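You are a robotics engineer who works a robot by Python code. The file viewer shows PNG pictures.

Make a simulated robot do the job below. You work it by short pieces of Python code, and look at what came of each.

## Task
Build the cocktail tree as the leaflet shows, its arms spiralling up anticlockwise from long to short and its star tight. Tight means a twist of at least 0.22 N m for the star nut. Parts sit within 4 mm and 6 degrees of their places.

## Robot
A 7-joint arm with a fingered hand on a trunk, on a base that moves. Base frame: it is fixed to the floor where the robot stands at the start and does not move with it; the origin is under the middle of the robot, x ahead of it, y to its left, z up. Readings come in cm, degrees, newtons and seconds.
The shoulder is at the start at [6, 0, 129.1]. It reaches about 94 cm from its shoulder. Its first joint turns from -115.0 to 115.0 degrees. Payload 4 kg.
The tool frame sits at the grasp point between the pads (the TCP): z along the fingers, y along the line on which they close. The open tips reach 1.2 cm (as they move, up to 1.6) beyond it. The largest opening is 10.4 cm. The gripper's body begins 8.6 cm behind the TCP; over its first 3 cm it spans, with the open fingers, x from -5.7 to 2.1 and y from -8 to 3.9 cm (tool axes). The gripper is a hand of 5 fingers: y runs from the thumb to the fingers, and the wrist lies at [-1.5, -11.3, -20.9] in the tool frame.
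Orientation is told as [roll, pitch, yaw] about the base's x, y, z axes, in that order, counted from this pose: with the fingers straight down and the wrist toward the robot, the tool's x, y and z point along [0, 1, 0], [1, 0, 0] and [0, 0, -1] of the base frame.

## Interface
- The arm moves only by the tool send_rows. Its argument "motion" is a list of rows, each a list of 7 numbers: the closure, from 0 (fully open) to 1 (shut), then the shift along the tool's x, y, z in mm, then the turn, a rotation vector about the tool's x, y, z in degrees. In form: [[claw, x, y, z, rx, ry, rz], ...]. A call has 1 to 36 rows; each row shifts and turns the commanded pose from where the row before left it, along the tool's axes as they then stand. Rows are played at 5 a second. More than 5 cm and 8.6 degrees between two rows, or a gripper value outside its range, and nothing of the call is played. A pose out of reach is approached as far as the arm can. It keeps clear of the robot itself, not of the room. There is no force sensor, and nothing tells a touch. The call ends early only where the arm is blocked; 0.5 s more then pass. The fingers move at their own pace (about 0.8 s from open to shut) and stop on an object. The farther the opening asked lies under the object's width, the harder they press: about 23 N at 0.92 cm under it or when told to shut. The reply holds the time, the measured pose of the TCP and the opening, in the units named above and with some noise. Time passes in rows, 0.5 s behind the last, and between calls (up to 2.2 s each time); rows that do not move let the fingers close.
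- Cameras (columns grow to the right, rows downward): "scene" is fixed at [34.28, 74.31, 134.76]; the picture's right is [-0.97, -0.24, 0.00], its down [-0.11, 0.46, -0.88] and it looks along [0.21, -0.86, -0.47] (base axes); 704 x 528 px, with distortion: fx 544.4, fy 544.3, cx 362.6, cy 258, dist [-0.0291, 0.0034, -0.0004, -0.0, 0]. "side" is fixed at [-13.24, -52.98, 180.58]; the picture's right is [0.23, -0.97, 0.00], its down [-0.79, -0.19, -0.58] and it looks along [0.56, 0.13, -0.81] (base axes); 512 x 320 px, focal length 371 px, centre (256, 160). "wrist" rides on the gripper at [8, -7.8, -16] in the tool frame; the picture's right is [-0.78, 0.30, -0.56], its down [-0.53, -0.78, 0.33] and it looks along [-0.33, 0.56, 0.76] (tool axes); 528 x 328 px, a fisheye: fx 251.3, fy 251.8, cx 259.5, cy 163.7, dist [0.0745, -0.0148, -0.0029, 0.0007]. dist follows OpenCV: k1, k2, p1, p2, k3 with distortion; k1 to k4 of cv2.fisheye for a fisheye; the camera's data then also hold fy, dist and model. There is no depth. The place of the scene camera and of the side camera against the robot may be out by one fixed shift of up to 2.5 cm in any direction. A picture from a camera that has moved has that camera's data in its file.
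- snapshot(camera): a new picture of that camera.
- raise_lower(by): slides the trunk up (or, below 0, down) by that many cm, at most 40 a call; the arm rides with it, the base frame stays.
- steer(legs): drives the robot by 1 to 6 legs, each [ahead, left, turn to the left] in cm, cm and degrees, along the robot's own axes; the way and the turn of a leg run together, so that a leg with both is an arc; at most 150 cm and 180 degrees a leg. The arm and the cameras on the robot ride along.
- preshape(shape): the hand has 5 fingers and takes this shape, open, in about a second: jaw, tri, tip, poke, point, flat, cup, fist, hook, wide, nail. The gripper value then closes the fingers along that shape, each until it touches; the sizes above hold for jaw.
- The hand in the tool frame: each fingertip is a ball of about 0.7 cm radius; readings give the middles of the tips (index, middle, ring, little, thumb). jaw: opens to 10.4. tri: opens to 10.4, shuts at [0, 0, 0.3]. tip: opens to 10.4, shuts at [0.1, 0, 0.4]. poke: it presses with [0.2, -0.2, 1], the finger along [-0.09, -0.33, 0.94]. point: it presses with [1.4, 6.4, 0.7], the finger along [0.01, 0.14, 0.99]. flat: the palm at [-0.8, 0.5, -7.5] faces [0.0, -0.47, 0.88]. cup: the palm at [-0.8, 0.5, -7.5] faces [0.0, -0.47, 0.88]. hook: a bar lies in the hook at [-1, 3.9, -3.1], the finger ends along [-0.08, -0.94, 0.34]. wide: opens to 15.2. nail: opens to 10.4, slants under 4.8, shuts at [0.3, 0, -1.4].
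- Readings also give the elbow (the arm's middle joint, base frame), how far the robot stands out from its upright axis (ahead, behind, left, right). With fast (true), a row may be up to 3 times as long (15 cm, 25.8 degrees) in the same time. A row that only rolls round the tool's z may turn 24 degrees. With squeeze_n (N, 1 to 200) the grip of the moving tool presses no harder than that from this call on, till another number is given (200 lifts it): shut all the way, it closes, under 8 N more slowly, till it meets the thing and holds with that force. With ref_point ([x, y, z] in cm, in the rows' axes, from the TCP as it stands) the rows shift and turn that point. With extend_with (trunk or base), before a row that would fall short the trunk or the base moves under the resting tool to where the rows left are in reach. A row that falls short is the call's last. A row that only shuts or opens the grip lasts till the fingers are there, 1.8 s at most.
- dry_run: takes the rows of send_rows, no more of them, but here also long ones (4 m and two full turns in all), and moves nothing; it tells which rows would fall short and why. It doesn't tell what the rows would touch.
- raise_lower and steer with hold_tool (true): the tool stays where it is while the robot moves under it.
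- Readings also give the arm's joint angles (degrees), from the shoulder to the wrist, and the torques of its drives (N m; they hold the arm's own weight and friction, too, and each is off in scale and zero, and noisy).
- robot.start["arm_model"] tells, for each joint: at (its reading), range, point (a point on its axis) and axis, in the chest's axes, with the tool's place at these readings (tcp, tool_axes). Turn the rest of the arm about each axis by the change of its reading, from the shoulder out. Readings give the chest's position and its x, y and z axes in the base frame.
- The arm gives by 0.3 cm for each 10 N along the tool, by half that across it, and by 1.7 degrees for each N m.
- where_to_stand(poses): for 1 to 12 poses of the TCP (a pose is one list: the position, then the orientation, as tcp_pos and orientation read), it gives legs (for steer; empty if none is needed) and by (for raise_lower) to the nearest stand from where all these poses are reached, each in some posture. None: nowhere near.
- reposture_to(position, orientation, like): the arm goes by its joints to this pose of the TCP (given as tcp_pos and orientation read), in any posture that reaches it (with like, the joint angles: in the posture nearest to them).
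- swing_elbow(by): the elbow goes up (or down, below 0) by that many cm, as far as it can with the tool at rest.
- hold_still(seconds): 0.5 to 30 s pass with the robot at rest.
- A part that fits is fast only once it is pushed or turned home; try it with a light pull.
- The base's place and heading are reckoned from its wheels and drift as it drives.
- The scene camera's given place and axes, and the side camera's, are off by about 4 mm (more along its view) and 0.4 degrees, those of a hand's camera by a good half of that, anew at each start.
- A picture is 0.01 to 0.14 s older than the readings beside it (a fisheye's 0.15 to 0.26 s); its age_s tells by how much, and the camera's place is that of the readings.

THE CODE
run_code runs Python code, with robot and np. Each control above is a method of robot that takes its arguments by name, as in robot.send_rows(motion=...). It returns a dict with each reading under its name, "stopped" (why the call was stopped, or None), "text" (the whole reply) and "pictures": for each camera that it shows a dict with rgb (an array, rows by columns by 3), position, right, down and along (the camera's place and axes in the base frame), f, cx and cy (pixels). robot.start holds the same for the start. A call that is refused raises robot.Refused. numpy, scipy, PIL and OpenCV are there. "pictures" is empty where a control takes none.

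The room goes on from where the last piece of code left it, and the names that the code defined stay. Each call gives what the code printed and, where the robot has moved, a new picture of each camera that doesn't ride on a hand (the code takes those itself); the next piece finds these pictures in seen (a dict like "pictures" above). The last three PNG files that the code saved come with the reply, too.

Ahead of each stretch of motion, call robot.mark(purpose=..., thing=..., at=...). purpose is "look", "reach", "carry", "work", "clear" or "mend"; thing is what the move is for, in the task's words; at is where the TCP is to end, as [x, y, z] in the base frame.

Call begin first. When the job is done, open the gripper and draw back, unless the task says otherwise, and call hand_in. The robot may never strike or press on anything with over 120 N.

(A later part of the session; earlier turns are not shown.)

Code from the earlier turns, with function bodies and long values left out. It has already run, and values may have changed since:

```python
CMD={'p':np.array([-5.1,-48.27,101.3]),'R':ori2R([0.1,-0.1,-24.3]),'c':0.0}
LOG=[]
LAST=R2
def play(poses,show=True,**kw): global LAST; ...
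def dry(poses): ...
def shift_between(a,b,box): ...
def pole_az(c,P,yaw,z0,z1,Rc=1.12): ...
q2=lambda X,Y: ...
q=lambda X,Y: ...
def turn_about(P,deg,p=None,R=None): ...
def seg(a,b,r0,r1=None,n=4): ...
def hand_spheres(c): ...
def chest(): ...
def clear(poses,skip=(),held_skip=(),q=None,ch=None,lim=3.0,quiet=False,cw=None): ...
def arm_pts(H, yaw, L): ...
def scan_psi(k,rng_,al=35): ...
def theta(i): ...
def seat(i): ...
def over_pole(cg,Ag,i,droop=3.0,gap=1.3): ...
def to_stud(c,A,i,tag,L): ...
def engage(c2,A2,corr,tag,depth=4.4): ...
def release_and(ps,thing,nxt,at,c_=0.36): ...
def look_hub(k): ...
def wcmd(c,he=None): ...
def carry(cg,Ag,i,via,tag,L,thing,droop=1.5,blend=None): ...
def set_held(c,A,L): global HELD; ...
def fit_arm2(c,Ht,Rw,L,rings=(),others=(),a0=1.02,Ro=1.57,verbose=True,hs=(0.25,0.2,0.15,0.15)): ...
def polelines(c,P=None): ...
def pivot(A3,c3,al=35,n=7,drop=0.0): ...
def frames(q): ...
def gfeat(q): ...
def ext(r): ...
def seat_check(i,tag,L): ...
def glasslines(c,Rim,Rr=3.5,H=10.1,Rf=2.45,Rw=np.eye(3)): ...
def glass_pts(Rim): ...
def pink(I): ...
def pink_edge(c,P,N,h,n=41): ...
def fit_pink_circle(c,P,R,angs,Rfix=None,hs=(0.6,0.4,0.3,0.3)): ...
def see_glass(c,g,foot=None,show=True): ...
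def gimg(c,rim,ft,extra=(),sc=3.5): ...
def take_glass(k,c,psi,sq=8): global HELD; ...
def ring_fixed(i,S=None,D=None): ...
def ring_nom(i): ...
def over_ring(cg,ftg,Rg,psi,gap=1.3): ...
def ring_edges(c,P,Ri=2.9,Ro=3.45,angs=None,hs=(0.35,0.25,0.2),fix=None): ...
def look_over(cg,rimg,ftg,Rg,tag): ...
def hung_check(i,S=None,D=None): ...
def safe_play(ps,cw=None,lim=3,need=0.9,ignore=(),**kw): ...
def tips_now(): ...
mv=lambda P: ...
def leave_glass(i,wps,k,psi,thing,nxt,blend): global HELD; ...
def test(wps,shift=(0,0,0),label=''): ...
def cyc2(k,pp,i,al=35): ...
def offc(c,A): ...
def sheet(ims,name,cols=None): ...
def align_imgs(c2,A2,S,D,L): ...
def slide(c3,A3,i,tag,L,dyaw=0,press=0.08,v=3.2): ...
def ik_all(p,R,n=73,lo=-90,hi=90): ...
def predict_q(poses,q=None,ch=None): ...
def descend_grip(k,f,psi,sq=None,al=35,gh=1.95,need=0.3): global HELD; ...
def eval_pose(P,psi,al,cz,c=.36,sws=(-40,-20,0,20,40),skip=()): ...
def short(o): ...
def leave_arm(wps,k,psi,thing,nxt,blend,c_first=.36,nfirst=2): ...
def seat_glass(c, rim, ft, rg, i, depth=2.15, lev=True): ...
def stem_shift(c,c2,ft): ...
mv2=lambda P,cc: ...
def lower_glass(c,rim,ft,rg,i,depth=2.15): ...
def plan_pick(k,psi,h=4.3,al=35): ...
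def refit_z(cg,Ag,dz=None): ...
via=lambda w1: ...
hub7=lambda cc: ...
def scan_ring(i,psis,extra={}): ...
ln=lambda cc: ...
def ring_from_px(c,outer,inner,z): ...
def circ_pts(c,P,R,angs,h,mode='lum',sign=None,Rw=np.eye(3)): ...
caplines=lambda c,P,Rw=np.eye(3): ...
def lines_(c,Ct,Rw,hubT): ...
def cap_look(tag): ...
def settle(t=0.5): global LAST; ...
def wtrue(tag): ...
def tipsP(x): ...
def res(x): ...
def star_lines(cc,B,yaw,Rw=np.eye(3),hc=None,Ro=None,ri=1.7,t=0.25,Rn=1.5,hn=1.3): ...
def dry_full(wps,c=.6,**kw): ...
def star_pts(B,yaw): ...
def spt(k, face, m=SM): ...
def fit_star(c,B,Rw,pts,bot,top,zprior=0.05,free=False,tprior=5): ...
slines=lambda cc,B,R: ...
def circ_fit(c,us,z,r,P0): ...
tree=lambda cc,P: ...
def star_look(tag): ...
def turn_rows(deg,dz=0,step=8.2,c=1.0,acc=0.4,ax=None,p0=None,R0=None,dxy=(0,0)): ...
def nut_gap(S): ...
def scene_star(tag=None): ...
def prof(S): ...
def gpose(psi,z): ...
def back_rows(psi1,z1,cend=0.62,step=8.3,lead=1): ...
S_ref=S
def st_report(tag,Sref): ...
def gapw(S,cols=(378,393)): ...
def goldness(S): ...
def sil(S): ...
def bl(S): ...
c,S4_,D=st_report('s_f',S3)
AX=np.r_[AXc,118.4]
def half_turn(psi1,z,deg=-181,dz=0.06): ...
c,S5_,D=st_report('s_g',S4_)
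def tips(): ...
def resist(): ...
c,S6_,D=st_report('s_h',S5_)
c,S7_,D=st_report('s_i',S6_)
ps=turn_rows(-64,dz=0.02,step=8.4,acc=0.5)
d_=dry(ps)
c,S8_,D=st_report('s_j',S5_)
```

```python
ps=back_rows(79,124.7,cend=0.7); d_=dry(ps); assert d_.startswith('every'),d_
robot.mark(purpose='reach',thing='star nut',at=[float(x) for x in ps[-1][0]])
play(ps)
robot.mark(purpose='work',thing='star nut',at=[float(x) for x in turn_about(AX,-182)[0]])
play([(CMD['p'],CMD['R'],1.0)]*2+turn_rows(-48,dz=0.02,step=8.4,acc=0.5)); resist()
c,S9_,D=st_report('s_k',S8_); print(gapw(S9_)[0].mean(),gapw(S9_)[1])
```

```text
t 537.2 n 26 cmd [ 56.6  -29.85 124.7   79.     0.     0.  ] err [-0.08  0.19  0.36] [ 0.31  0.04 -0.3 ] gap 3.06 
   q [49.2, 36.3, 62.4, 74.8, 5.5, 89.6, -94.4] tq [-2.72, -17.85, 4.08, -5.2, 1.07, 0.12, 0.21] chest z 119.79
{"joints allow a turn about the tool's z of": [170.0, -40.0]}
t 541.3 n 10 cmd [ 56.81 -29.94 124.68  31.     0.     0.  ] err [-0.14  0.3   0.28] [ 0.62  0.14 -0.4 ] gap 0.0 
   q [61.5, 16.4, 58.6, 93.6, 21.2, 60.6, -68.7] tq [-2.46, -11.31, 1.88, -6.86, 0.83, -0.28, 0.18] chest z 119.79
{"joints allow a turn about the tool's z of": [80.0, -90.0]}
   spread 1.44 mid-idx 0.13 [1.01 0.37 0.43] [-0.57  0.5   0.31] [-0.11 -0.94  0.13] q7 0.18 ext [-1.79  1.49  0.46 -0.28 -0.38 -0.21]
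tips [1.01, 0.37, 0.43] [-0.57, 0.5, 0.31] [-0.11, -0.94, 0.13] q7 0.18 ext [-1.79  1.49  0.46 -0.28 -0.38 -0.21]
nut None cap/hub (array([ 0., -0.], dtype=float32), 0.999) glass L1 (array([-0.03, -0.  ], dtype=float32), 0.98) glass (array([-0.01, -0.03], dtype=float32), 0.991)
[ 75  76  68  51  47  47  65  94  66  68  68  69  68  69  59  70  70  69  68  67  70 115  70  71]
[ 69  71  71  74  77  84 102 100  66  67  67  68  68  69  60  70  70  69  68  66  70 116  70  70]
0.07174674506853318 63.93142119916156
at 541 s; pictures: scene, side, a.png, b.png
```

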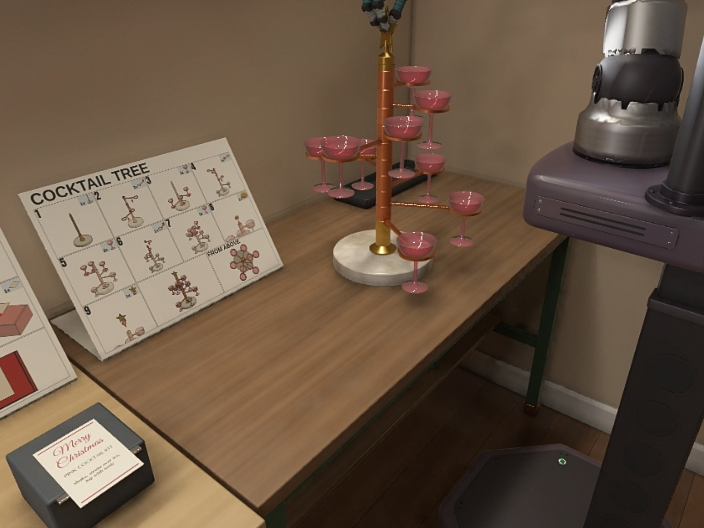

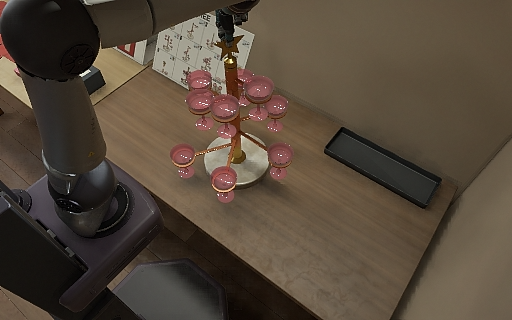

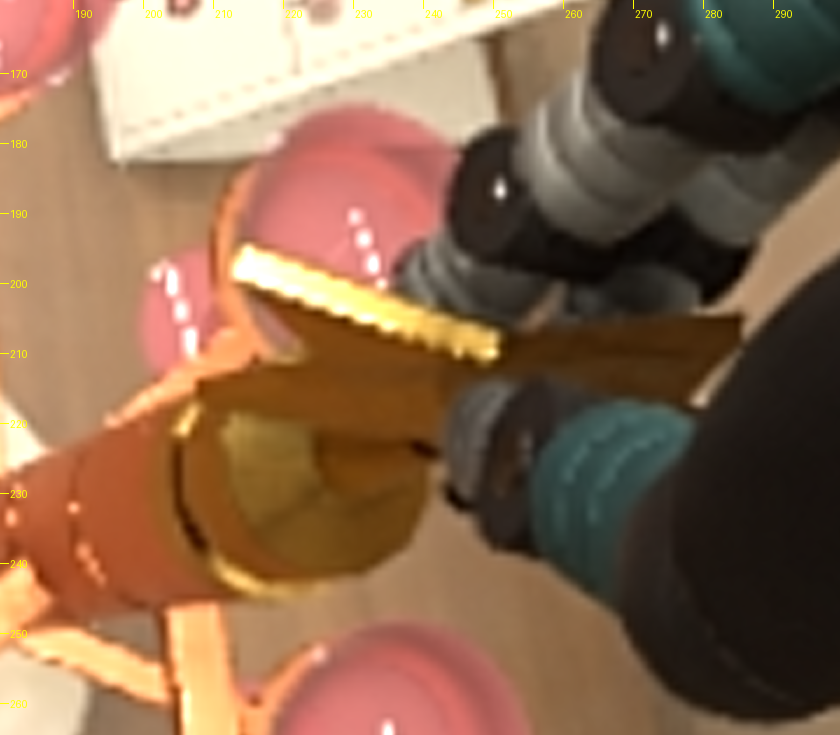

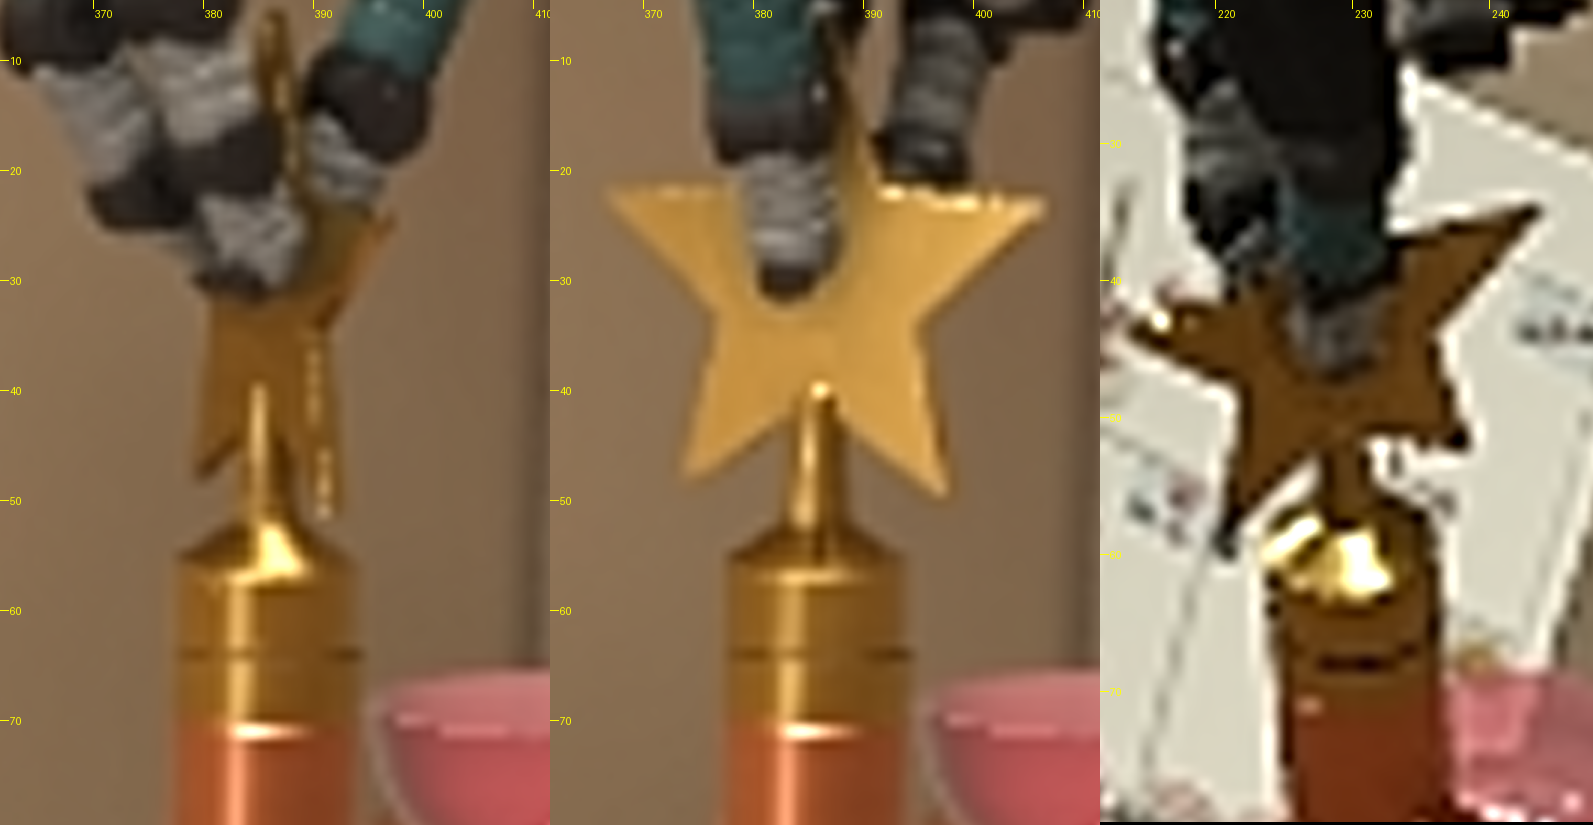

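```python
play(turn_rows(-45,dz=0.01,step=8.4,acc=0.5,dxy=(0.04,0))); resist()
c,S10_,D=st_report('s_l',S9_); print(gapw(S10_)[0].mean(),gapw(S10_)[1])
```

```text
t 543.2 n 7 cmd [ 56.91 -30.14 124.67 -14.     0.     0.  ] err [0.12 0.38 0.31] [ 0.44 -0.32 -0.2 ] gap 0.0 
   q [59.0, -1.1, 53.7, 105.0, 16.4, 40.6, -24.1] tq [-1.47, -6.58, -0.53, -6.39, -0.09, -0.76, 0.13] chest z 119.78
{"joints allow a turn about the tool's z of": [140.0, -130.0]}
   spread 1.43 mid-idx 0.17 [1.01 0.37 0.43] [-0.99  0.54  0.38] [ 0.04 -0.89  0.24] q7 0.13 ext [ 0.17  1.42  1.79  0.09 -0.21  0.15]
tips [1.01, 0.37, 0.43] [-0.99, 0.54, 0.38] [0.04, -0.89, 0.24] q7 0.13 ext [ 0.17  1.42  1.79  0.09 -0.21  0.15]
nut (array([-0.03,  0.16], dtype=float32), 0.893) cap/hub (array([0., 0.], dtype=float32), 0.999) glass L1 (array([ 0.03, -0.01], dtype=float32), 0.986) glass (array([-0.02,  0.02], dtype=float32), 0.992)
[ 69  71  71  74  77  84 102 100  66  67  67  68  68  69  60  70  70  69  68  66  70 116  70  70]
[ 83  80  71  79  81  83 100  98  61  64  65  66  66  67  61  71  70  69  69  67  69 115  70  71]
0.05713969258206444 63.82351160762466
at 543 s; pictures: scene, side, a.png, b.png
```

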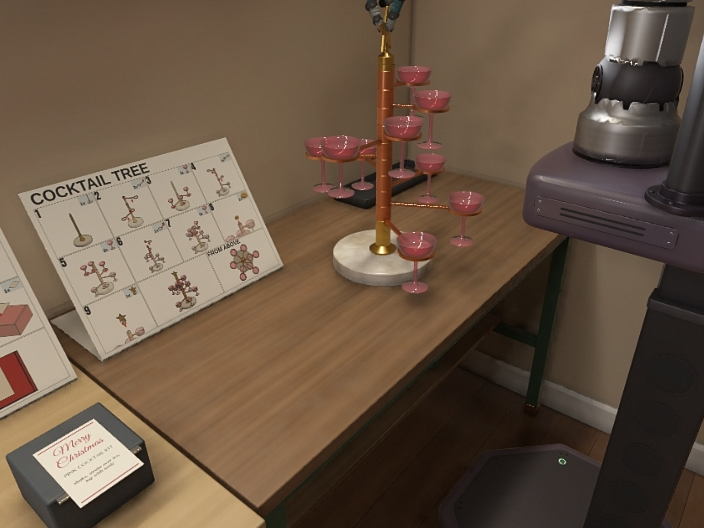

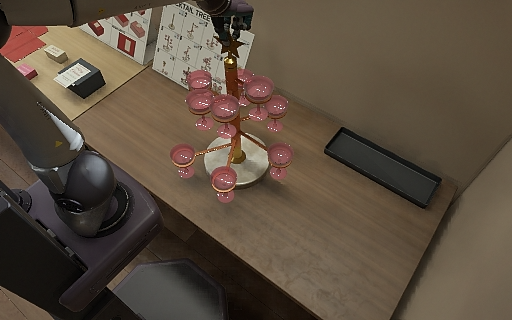

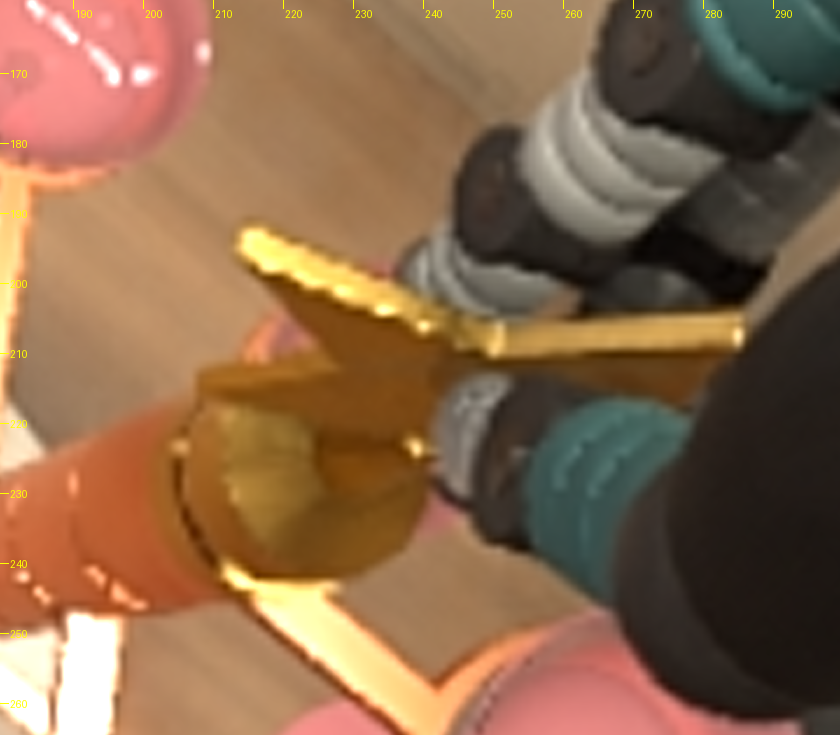

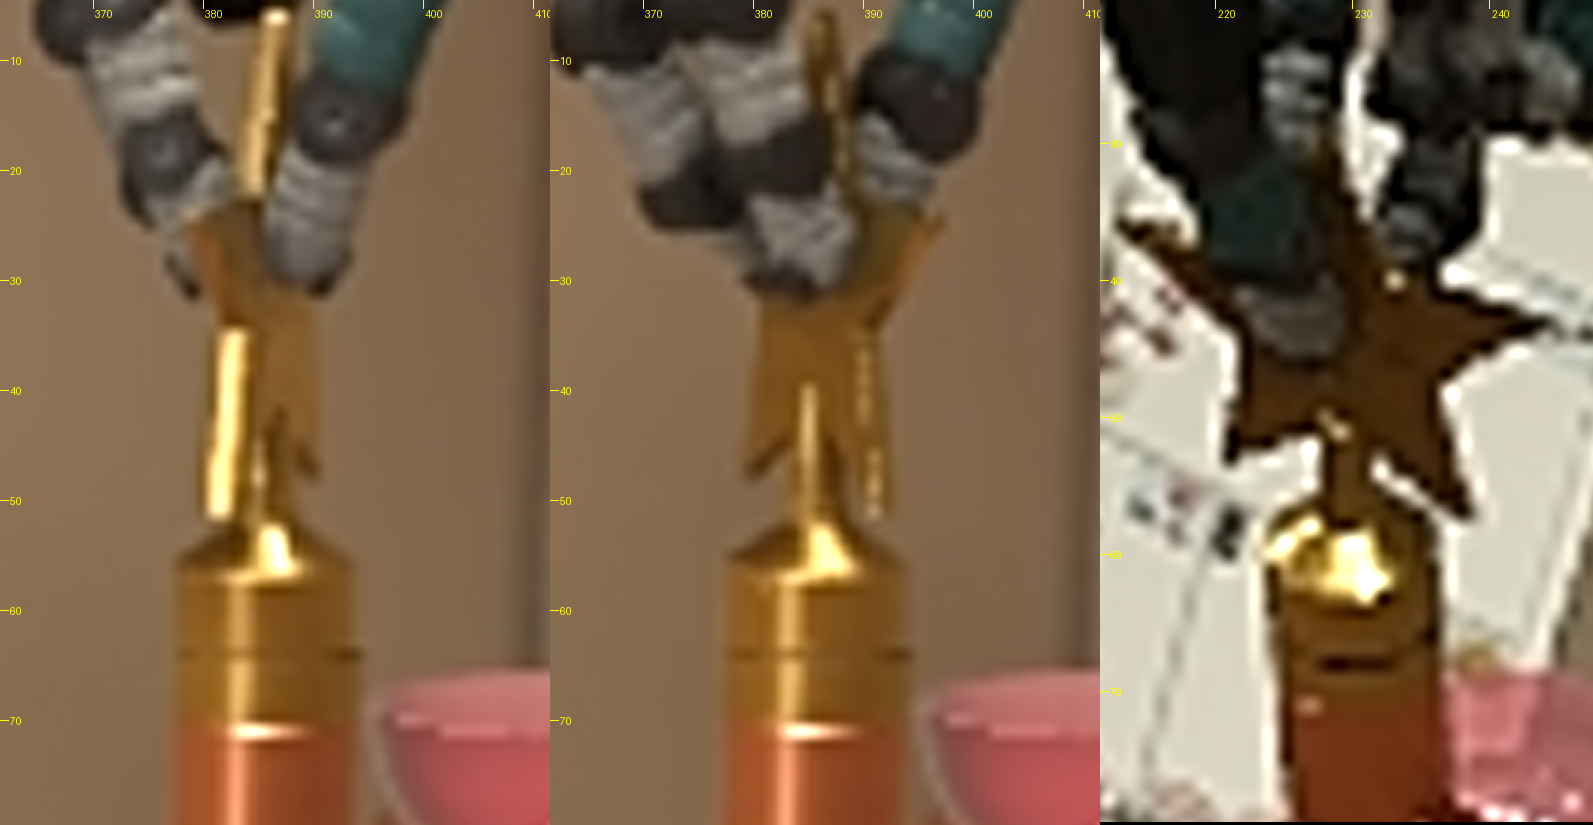

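```python
ps=turn_rows(-45,dz=0.01,step=8.4,acc=0.5); d_=dry(ps); assert d_.startswith('every'),d_
play(ps); resist()
c,S11_,D=st_report('s_m',S10_); print(gapw(S11_)[0].mean(),gapw(S11_)[1])
```

```text
t 545.0 n 7 cmd [ 56.81 -30.35 124.66 -59.     0.     0.  ] err [0.21 0.39 0.41] [ 0.34 -0.38 -0.  ] gap 0.0 
   q [64.4, 4.1, 77.1, 103.2, -37.5, 54.0, 63.4] tq [-1.27, -4.4, 0.21, -6.19, -0.81, 0.91, -0.02] chest z 119.68
{"joints allow a turn about the tool's z of": [90.0, -180.0]}
   spread 1.41 mid-idx 0.28 [1.11 0.26 0.36] [-0.99  0.54  0.38] [ 0.05 -0.87  0.16] q7 -0.02 ext [ 3.6   0.59 -1.06 -0.11 -0.41  0.16]
tips [1.11, 0.26, 0.36] [-0.99, 0.54, 0.38] [0.05, -0.87, 0.16] q7 -0.02 ext [ 3.6   0.59 -1.06 -0.11 -0.41  0.16]
nut (array([-0.16,  0.35], dtype=float32), 0.805) cap/hub (array([ 0.03, -0.01], dtype=float32), 0.999) glass L1 (array([0.03, 0.03], dtype=float32), 0.995) glass (array([0.02, 0.01], dtype=float32), 0.999)
[ 83  80  71  79  81  83 100  98  61  64  65  66  66  67  61  71  70  69  69  67  69 115  70  71]
[ 70  69  65  59  72  78  96 104  69  71  71  71  70  69  64  71  70  69  69  68  71 116  71  72]
0.08496976042360617 63.60434645161878
at 545 s; pictures: scene, side, a.png, b.png
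```

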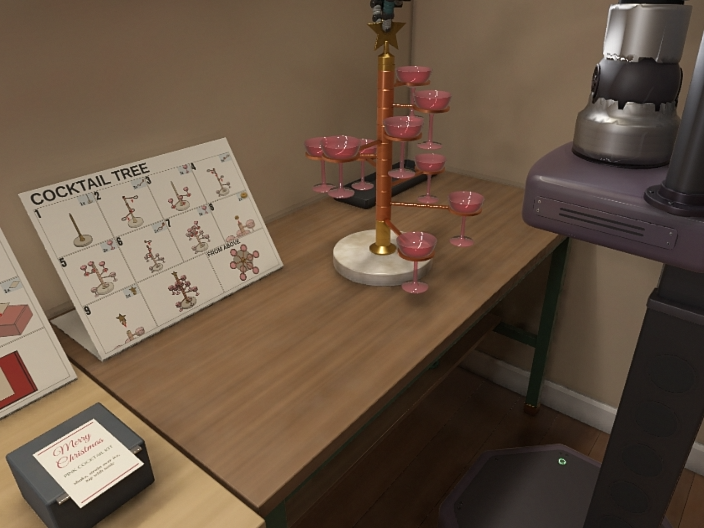

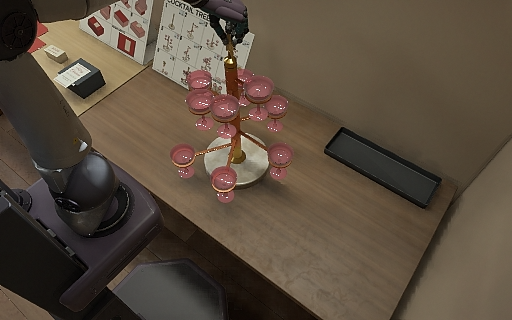

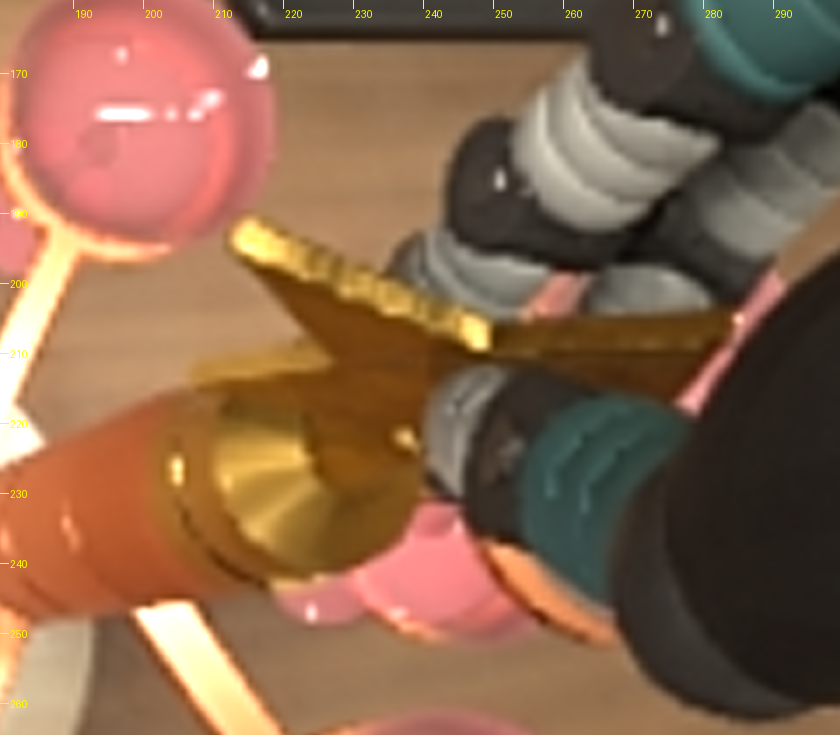

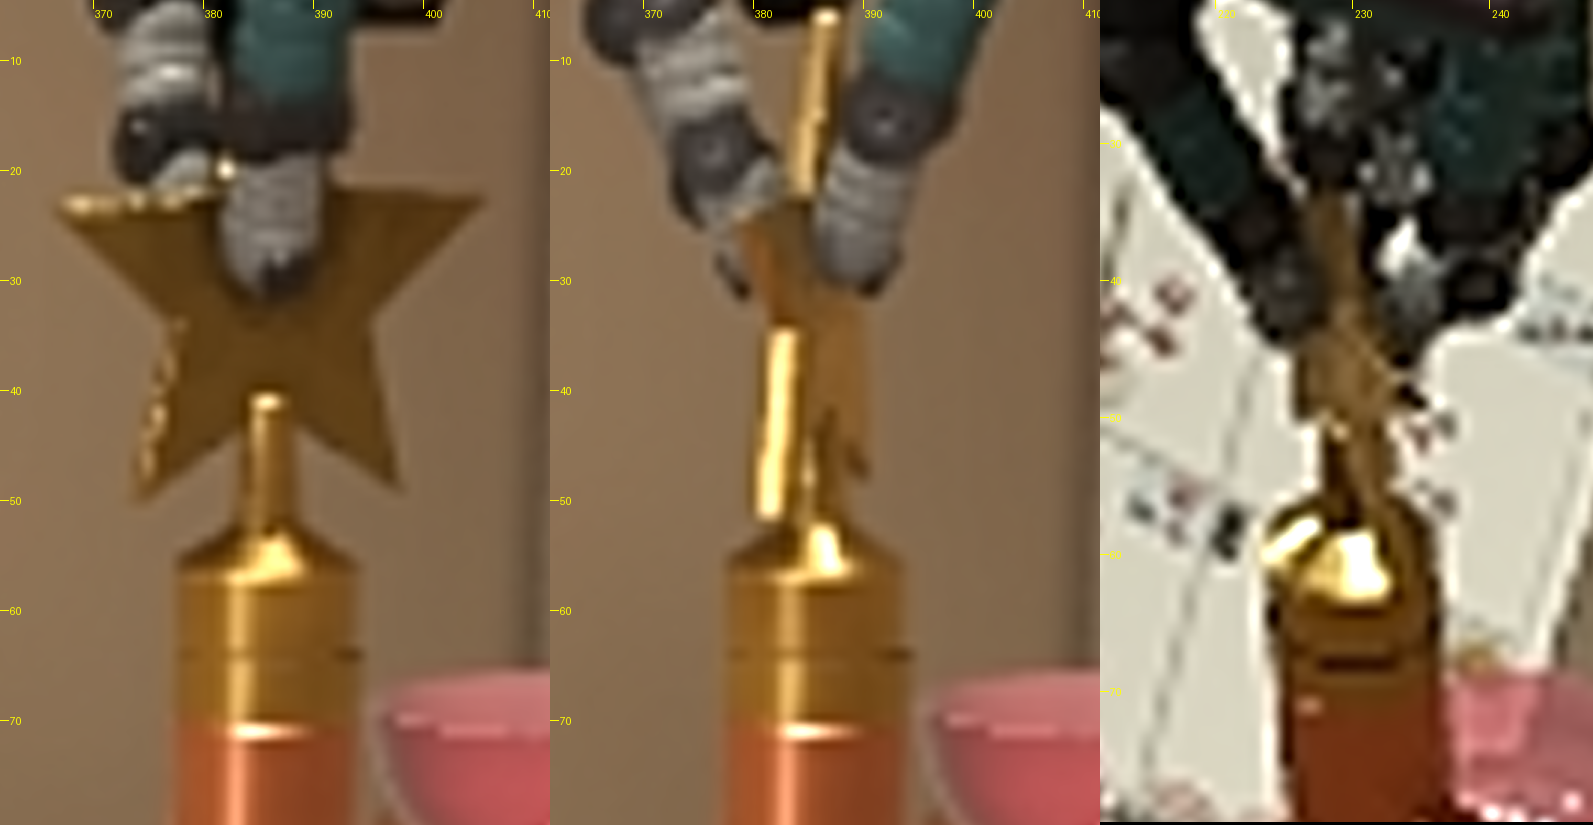

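```python
ps=turn_rows(-45,dz=0.01,step=8.4,acc=0.5); d_=dry(ps); assert d_.startswith('every'),d_
play(ps); resist()
c,S12_,D=st_report('s_n',S8_); print(gapw(S12_)[0].mean(),gapw(S12_)[1]); print('star',shift_between(bl(S8_),bl(S12_),(370,33,402,56)),shift_between(bl(S_ref),bl(S12_),(370,33,402,56)))
```

```text
t 546.9 n 7 cmd [  56.58  -30.43  124.65 -104.      0.      0.  ] err [0.12 0.28 0.41] [ 0.05 -0.22 -0.4 ] gap 0.0 
   q [30.3, 21.6, 59.9, 89.4, -53.1, 94.0, 113.3] tq [-2.47, -15.16, 2.35, -4.69, -0.03, 2.32, -0.18] chest z 119.59
{"joints allow a turn about the tool's z of": [50.0, -50.0]}
   spread 1.30 mid-idx -0.04 [0.9  0.44 0.41] [-0.97  0.4   0.33] [ 0.26 -0.9   0.15] q7 -0.18 ext [ 5.38 -2.86 -2.04  0.05 -0.58  0.26]
tips [0.9, 0.44, 0.41] [-0.97, 0.4, 0.33] [0.26, -0.9, 0.15] q7 -0.18 ext [ 5.38 -2.86 -2.04  0.05 -0.58  0.26]
nut (array([ 0.3 , -0.66], dtype=float32), 0.635) cap/hub (array([ 0.04, -0.  ], dtype=float32), 0.999) glass L1 (array([0.  , 0.01], dtype=float32), 0.997) glass (array([-0.02,  0.01], dtype=float32), 0.999)
[ 75  76  68  51  47  47  65  94  66  68  68  69  68  69  59  70  70  69  68  67  70 115  70  71]
[ 75  74  67  59  65  71  84  91  69  68  69  69  69  69  67  67  71  69  69  67  69 115  70  71]
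0.06351171342947733 64.07871984975085
star (array([0.05, 0.34], dtype=float32), 0.846) (array([-0.06,  1.66], dtype=float32), 0.985)
at 547 s; pictures: scene, side, a.png, b.png
```

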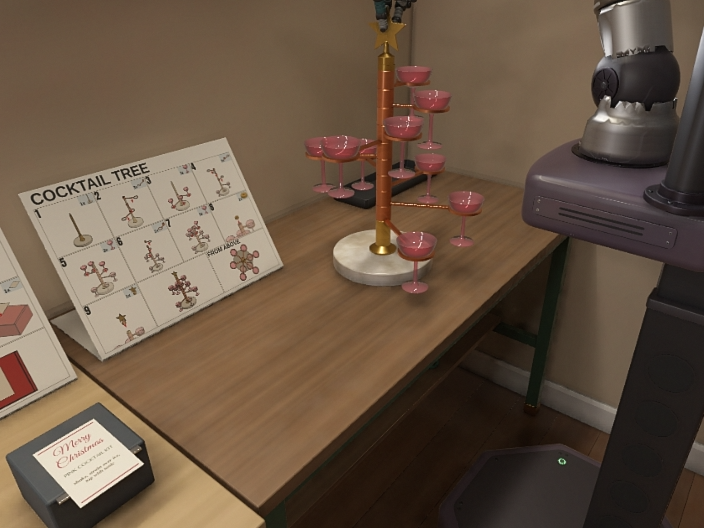

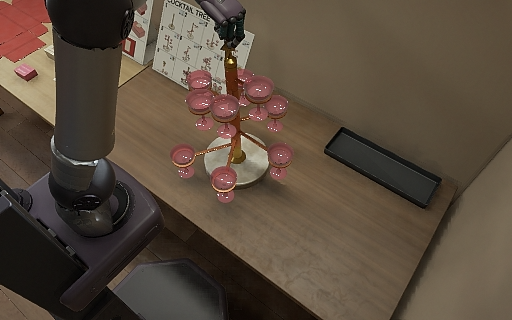

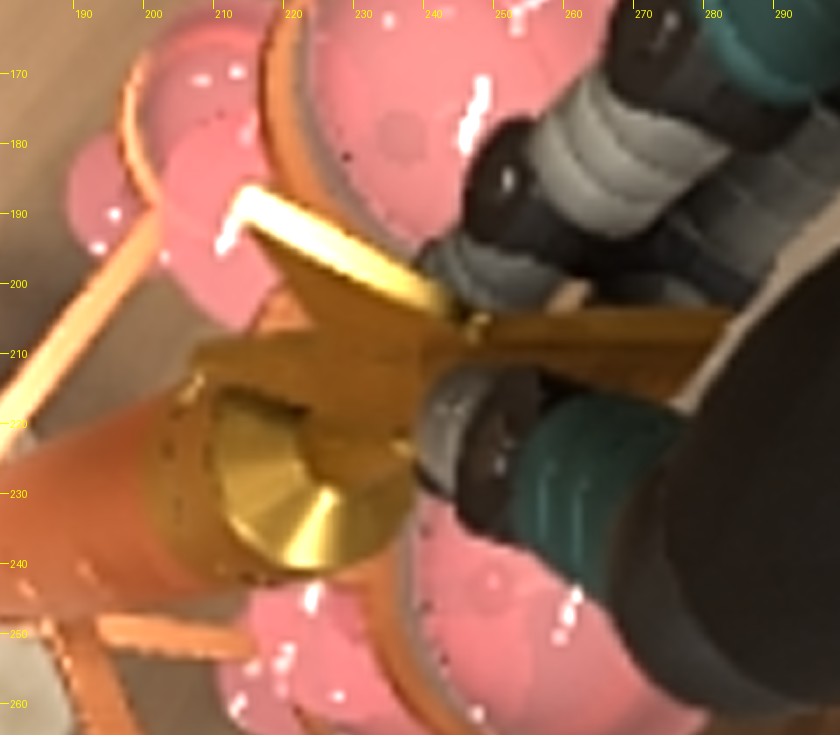

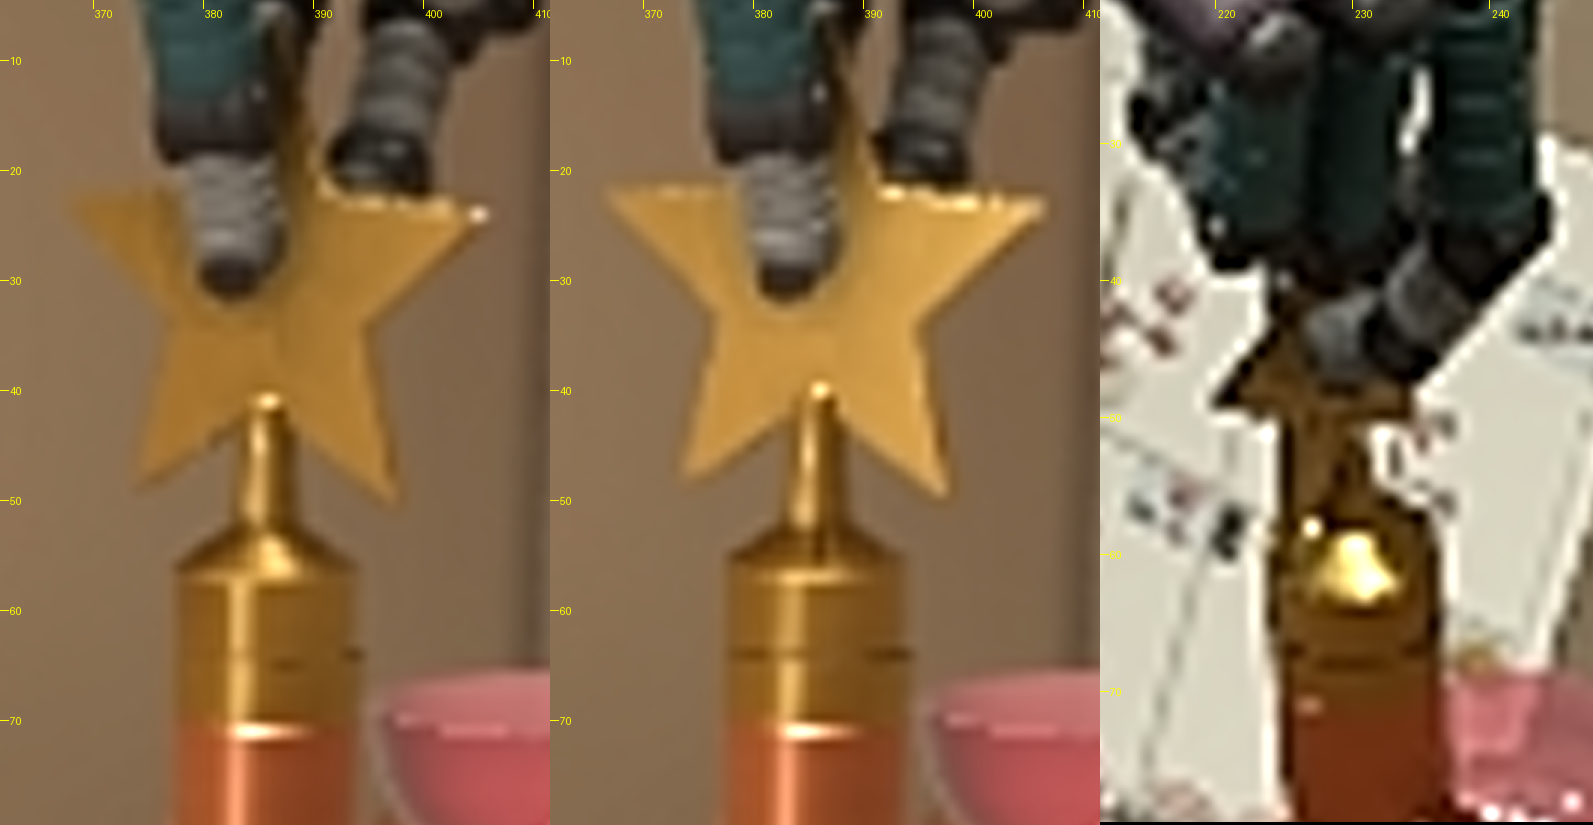

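```python
AXc=np.array([56.66,-30.14]); AX=np.r_[AXc,118.2]
ps=back_rows(77,124.6,cend=0.7); d_=dry(ps); assert d_.startswith('every'),d_
robot.mark(purpose='reach',thing='star nut',at=[float(x) for x in ps[-1][0]])
play(ps)
robot.mark(purpose='work',thing='star nut',at=[float(x) for x in turn_about(AX,-120)[0]])
play([(CMD['p'],CMD['R'],1.0)]*2+turn_rows(-46,dz=0.01,step=8.4,acc=0.5)); resist()
c,S13_,D=st_report('s_o',S9_); print(gapw(S13_)[0].mean(),gapw(S13_)[1])
```

```text
t 557.6 n 26 cmd [ 56.67 -29.87 124.6   77.     0.     0.  ] err [-0.13  0.33  0.49] [ 0.19 -0.05 -0.5 ] gap 3.16 
   q [50.3, 36.0, 63.4, 75.7, 5.5, 88.0, -92.8] tq [-2.44, -18.65, 4.09, -5.07, 1.05, 0.05, 0.04] chest z 119.66
{"joints allow a turn about the tool's z of": [160.0, -40.0]}
t 560.7 n 9 cmd [ 56.87 -29.96 124.59  31.     0.     0.  ] err [-0.19  0.33  0.51] [ 0.57  0.22 -0.3 ] gap 0.0 
   q [62.2, 17.0, 59.8, 93.5, 20.2, 60.4, -68.2] tq [0.16, -11.1, 0.79, -6.69, 0.28, -1.14, 0.01] chest z 119.61
{"joints allow a turn about the tool's z of": [80.0, -90.0]}
   spread 1.41 mid-idx 0.35 [1.14 0.18 0.39] [-1.23  0.53  0.28] [-0.14 -0.88  0.17] q7 0.01 ext [-1.66  4.64  3.22 -0.27  0.09 -0.05]
tips [1.14, 0.18, 0.39] [-1.23, 0.53, 0.28] [-0.14, -0.88, 0.17] q7 0.01 ext [-1.66  4.64  3.22 -0.27  0.09 -0.05]
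nut (array([-0.06,  0.29], dtype=float32), 0.955) cap/hub (array([-0.01,  0.01], dtype=float32), 0.991) glass L1 (array([0.02, 0.08], dtype=float32), 0.972) glass (array([-0.01,  0.05], dtype=float32), 0.996)
[ 69  71  71  74  77  84 102 100  66  67  67  68  68  69  60  70  70  69  68  66  70 116  70  70]
[ 68  67  68  74  77  83  98 105  68  65  67  67  67  69  67  66  70  69  68  67  69 117  70  71]
0.02437136355850212 64.40268336183719
at 561 s; pictures: scene, side, a.png, b.png
```

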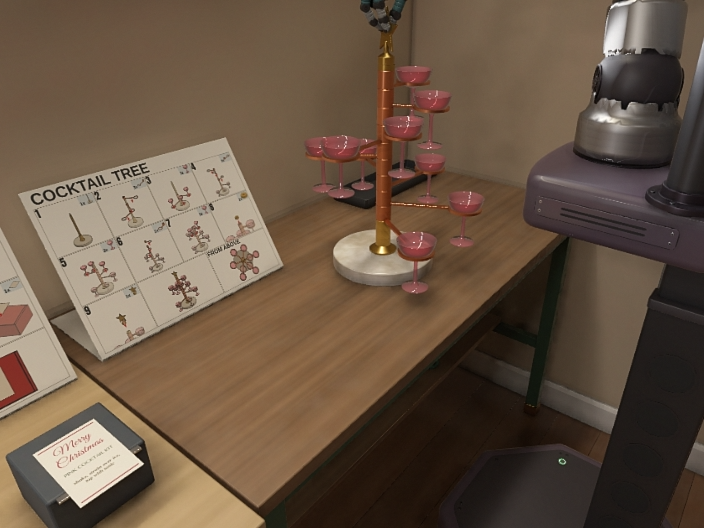

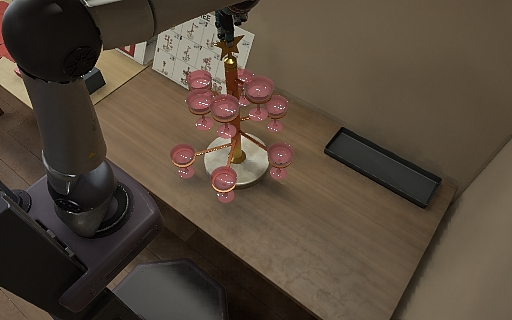

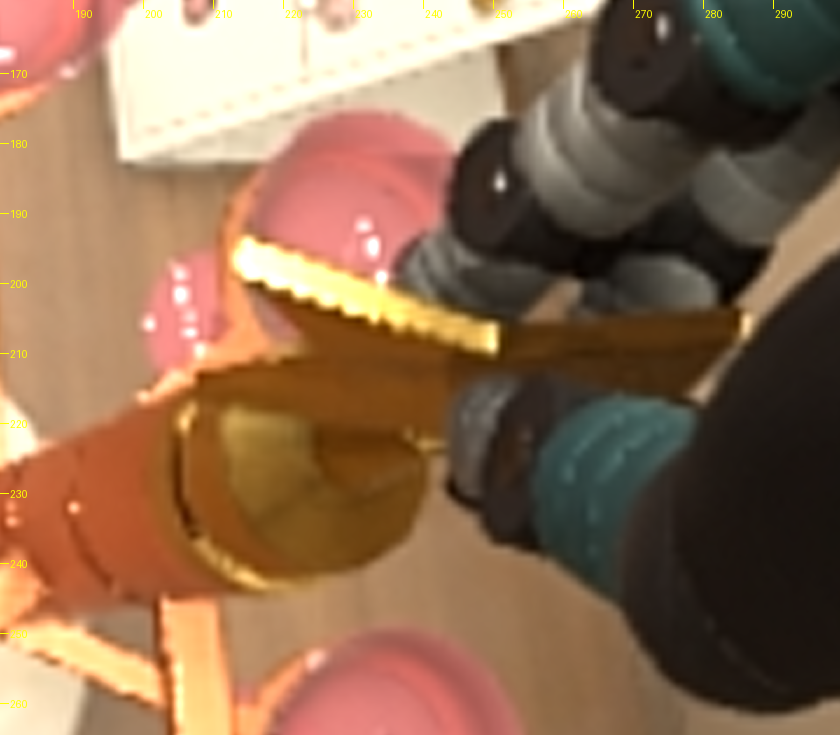

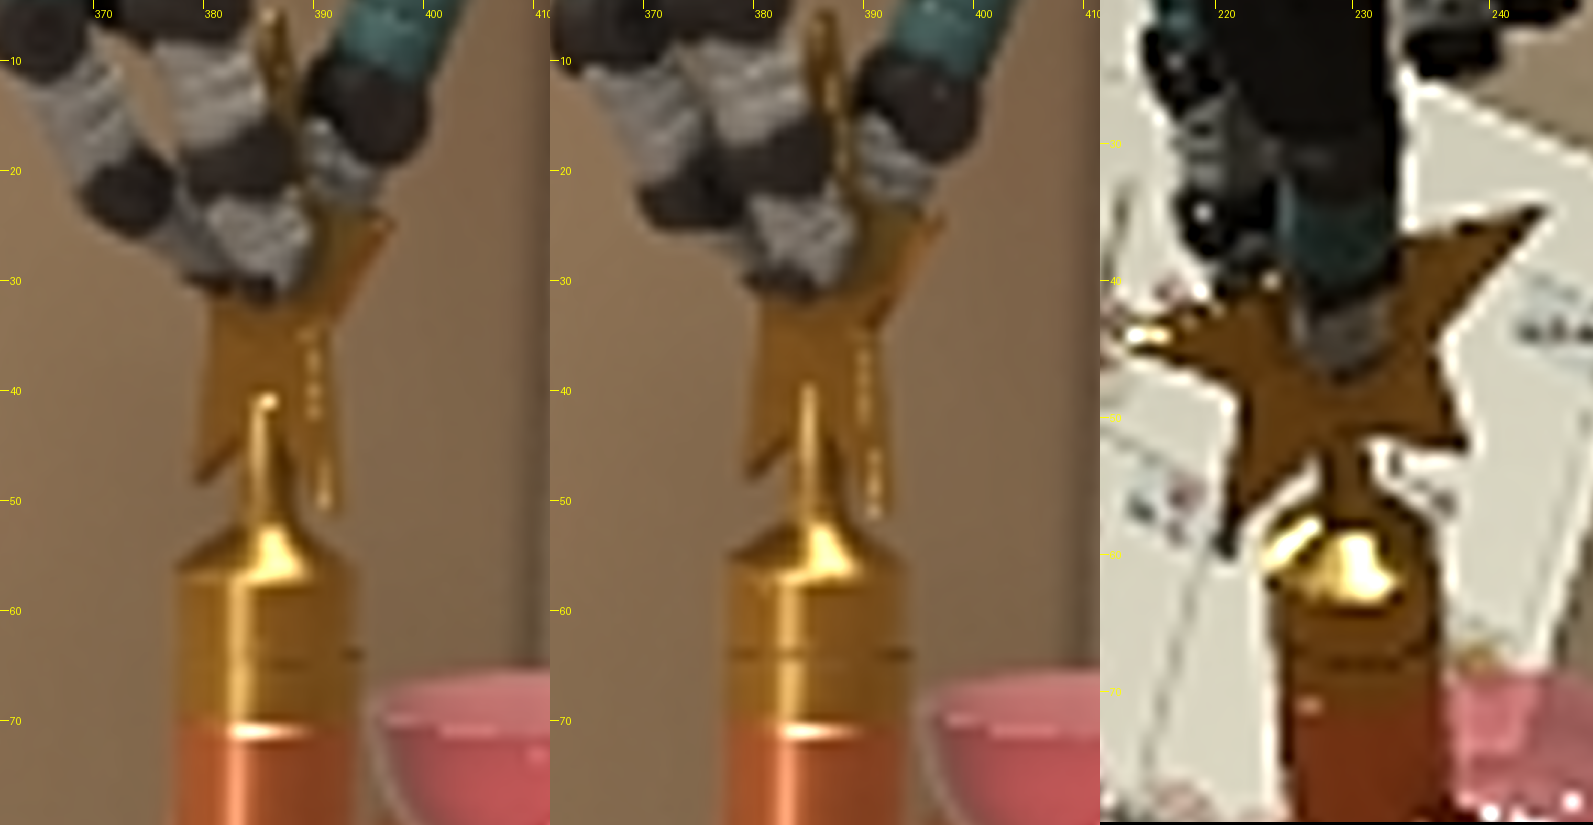

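```python
play(turn_rows(-45,dz=0.01,step=8.4,acc=0.5)); resist()
c,S14_,D=st_report('s_p',S10_); print(gapw(S14_)[0].mean(),gapw(S14_)[1])
```

```text
t 562.5 n 7 cmd [ 56.93 -30.16 124.58 -14.     0.     0.  ] err [0.07 0.51 0.47] [ 0.34 -0.29 -0.2 ] gap 0.05 
   q [59.9, -1.0, 54.7, 105.1, 15.9, 40.3, -23.7] tq [0.05, -5.96, -1.38, -7.2, -0.54, -1.61, 0.0] chest z 119.68
{"joints allow a turn about the tool's z of": [140.0, -130.0]}
   spread 1.38 mid-idx 0.09 [0.81 0.51 0.33] [-1.14  0.6   0.16] [-0.04 -0.78  0.2 ] q7 0.0 ext [-2.64  5.38  2.81  0.11 -0.29  0.11]
tips [0.81, 0.51, 0.33] [-1.14, 0.6, 0.16] [-0.04, -0.78, 0.2] q7 0.0 ext [-2.64  5.38  2.81  0.11 -0.29  0.11]
nut (array([-0.11,  0.33], dtype=float32), 0.949) cap/hub (array([-0.11,  0.03], dtype=float32), 0.972) glass L1 (array([ 0.03, -0.01], dtype=float32), 0.988) glass (array([-0.05, -0.01], dtype=float32), 0.994)
[ 83  80  71  79  81  83 100  98  61  64  65  66  66  67  61  71  70  69  69  67  69 115  70  71]
[ 81  81  71  73  76  77  93 101  65  62  63  64  64  65  66  62  69  68  67  66  68 119  70  70]
0.0571137263377116 64.3757531271378
at 563 s; pictures: scene, side, a.png, b.png
```

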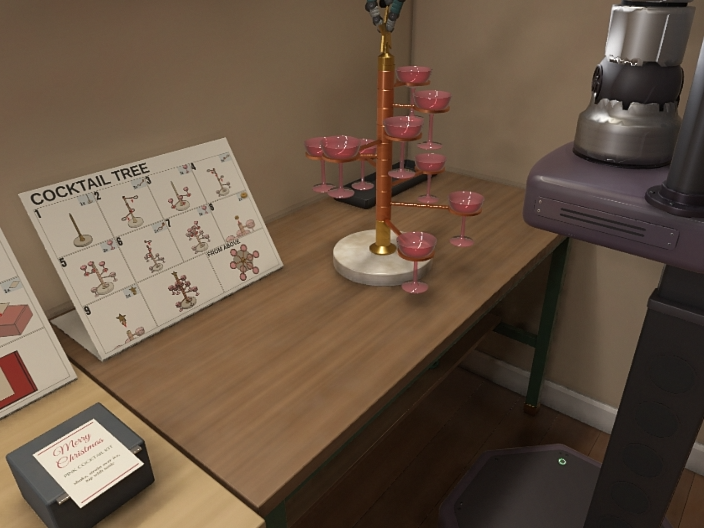

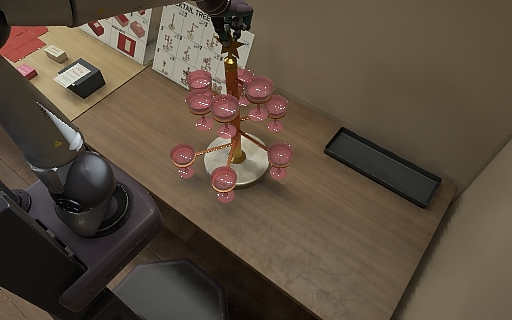

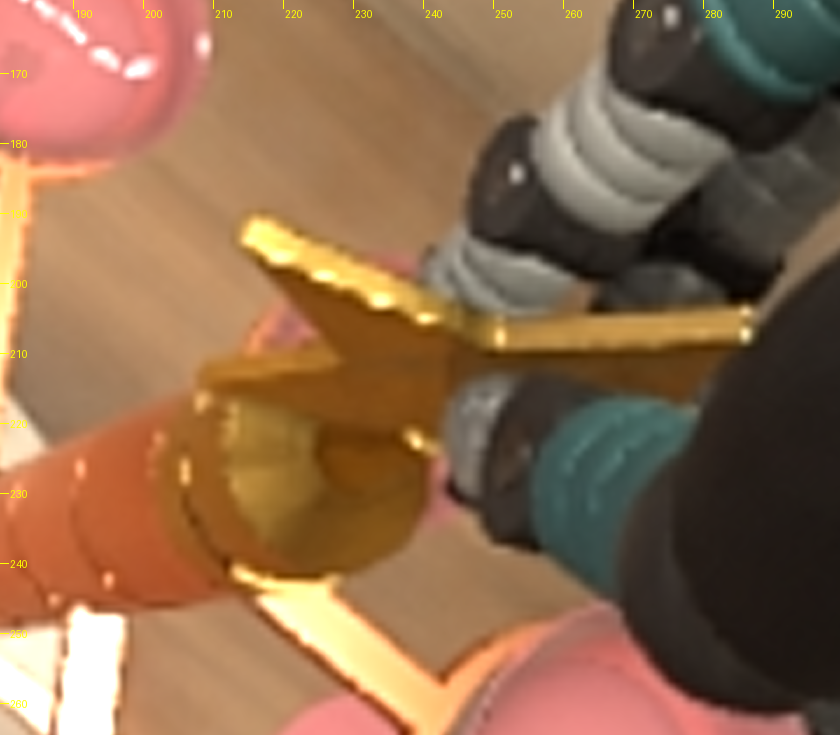

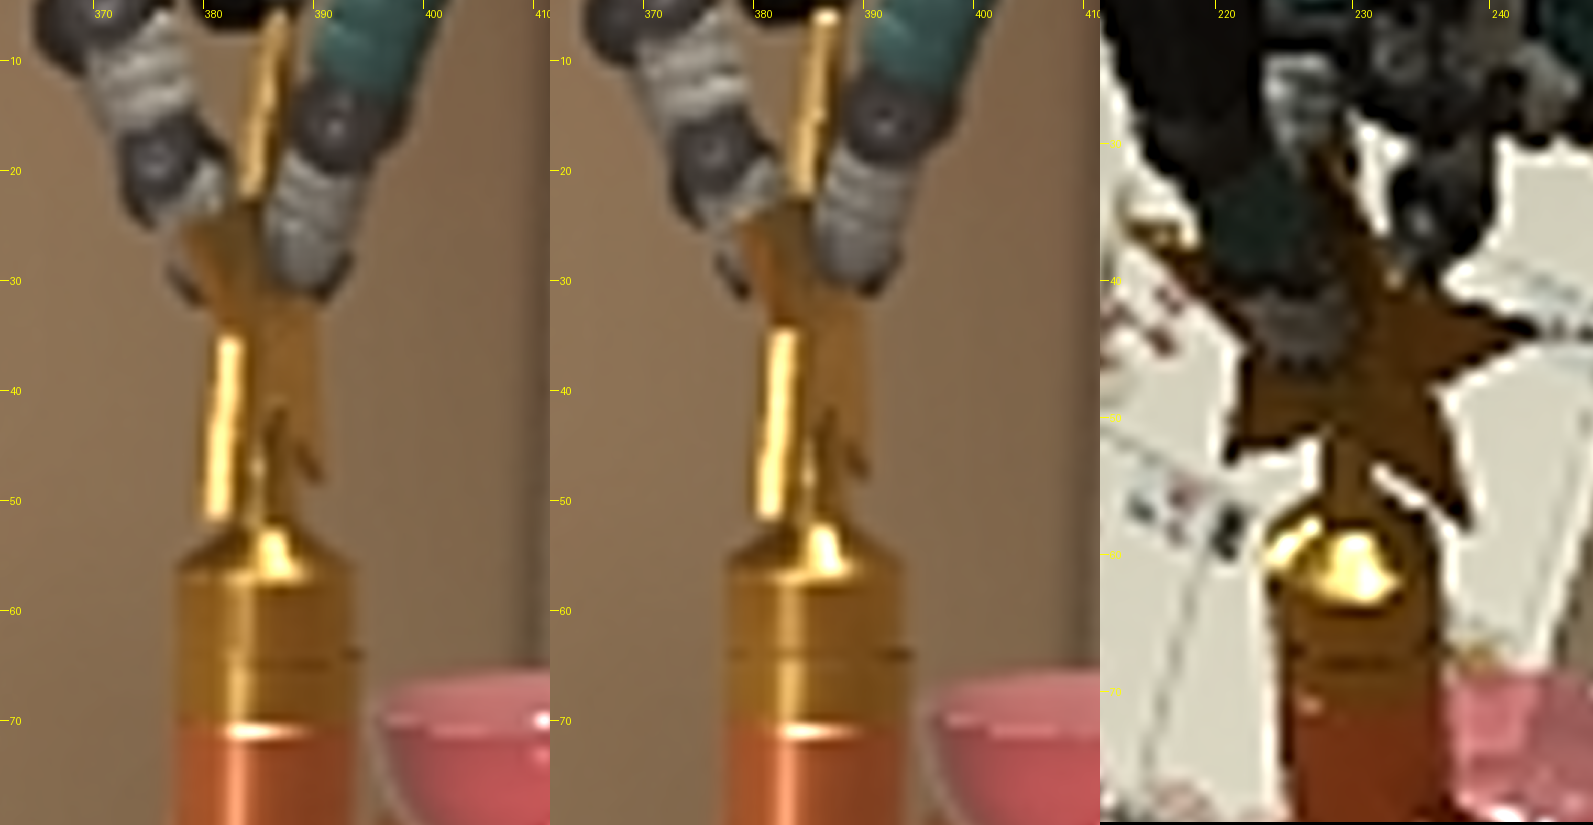

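```python
ps=turn_rows(-40,dz=0.0,step=8.4,acc=0.5,dxy=(0,0.03)); d_=dry(ps); assert d_.startswith('every'),d_
play(ps); resist()
c,S15_,D=st_report('s_q',S11_); print(gapw(S15_)[0].mean(),gapw(S15_)[1])
```

```text
t 564.5 n 7 cmd [ 56.86 -30.3  124.58 -54.     0.     0.  ] err [0.12 0.4  0.41] [ 0.51 -0.37 -0.2 ] gap 0.04 
   q [67.0, 1.0, 76.1, 104.0, -30.4, 49.2, 53.6] tq [-0.21, -3.78, -0.54, -5.81, -1.1, 0.95, -0.08] chest z 119.66
{"joints allow a turn about the tool's z of": [100.0, 0.0]}
   spread 1.39 mid-idx 0.10 [0.81 0.51 0.33] [-1.01  0.61  0.26] [-0.04 -0.78  0.2 ] q7 -0.08 ext [ 4.68  1.44 -0.48  0.06 -0.35  0.16]
tips [0.81, 0.51, 0.33] [-1.01, 0.61, 0.26] [-0.04, -0.78, 0.2] q7 -0.08 ext [ 4.68  1.44 -0.48  0.06 -0.35  0.16]
nut (array([-0.35,  1.23], dtype=float32), 0.629) cap/hub (array([-0.11,  0.01], dtype=float32), 0.969) glass L1 (array([ 0.03, -0.01], dtype=float32), 0.985) glass (array([-0.15, -0.01], dtype=float32), 0.99)
[ 70  69  65  59  72  78  96 104  69  71  71  71  70  69  64  71  70  69  69  68  71 116  71  72]
[ 70  70  70  61  51  51  57  83  82  68  69  70  70  70  70  59  71  69  68  66  68 119  69  70]
0.09421728144709064 64.8194171625141
at 565 s; pictures: scene, side, a.png, b.png
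```

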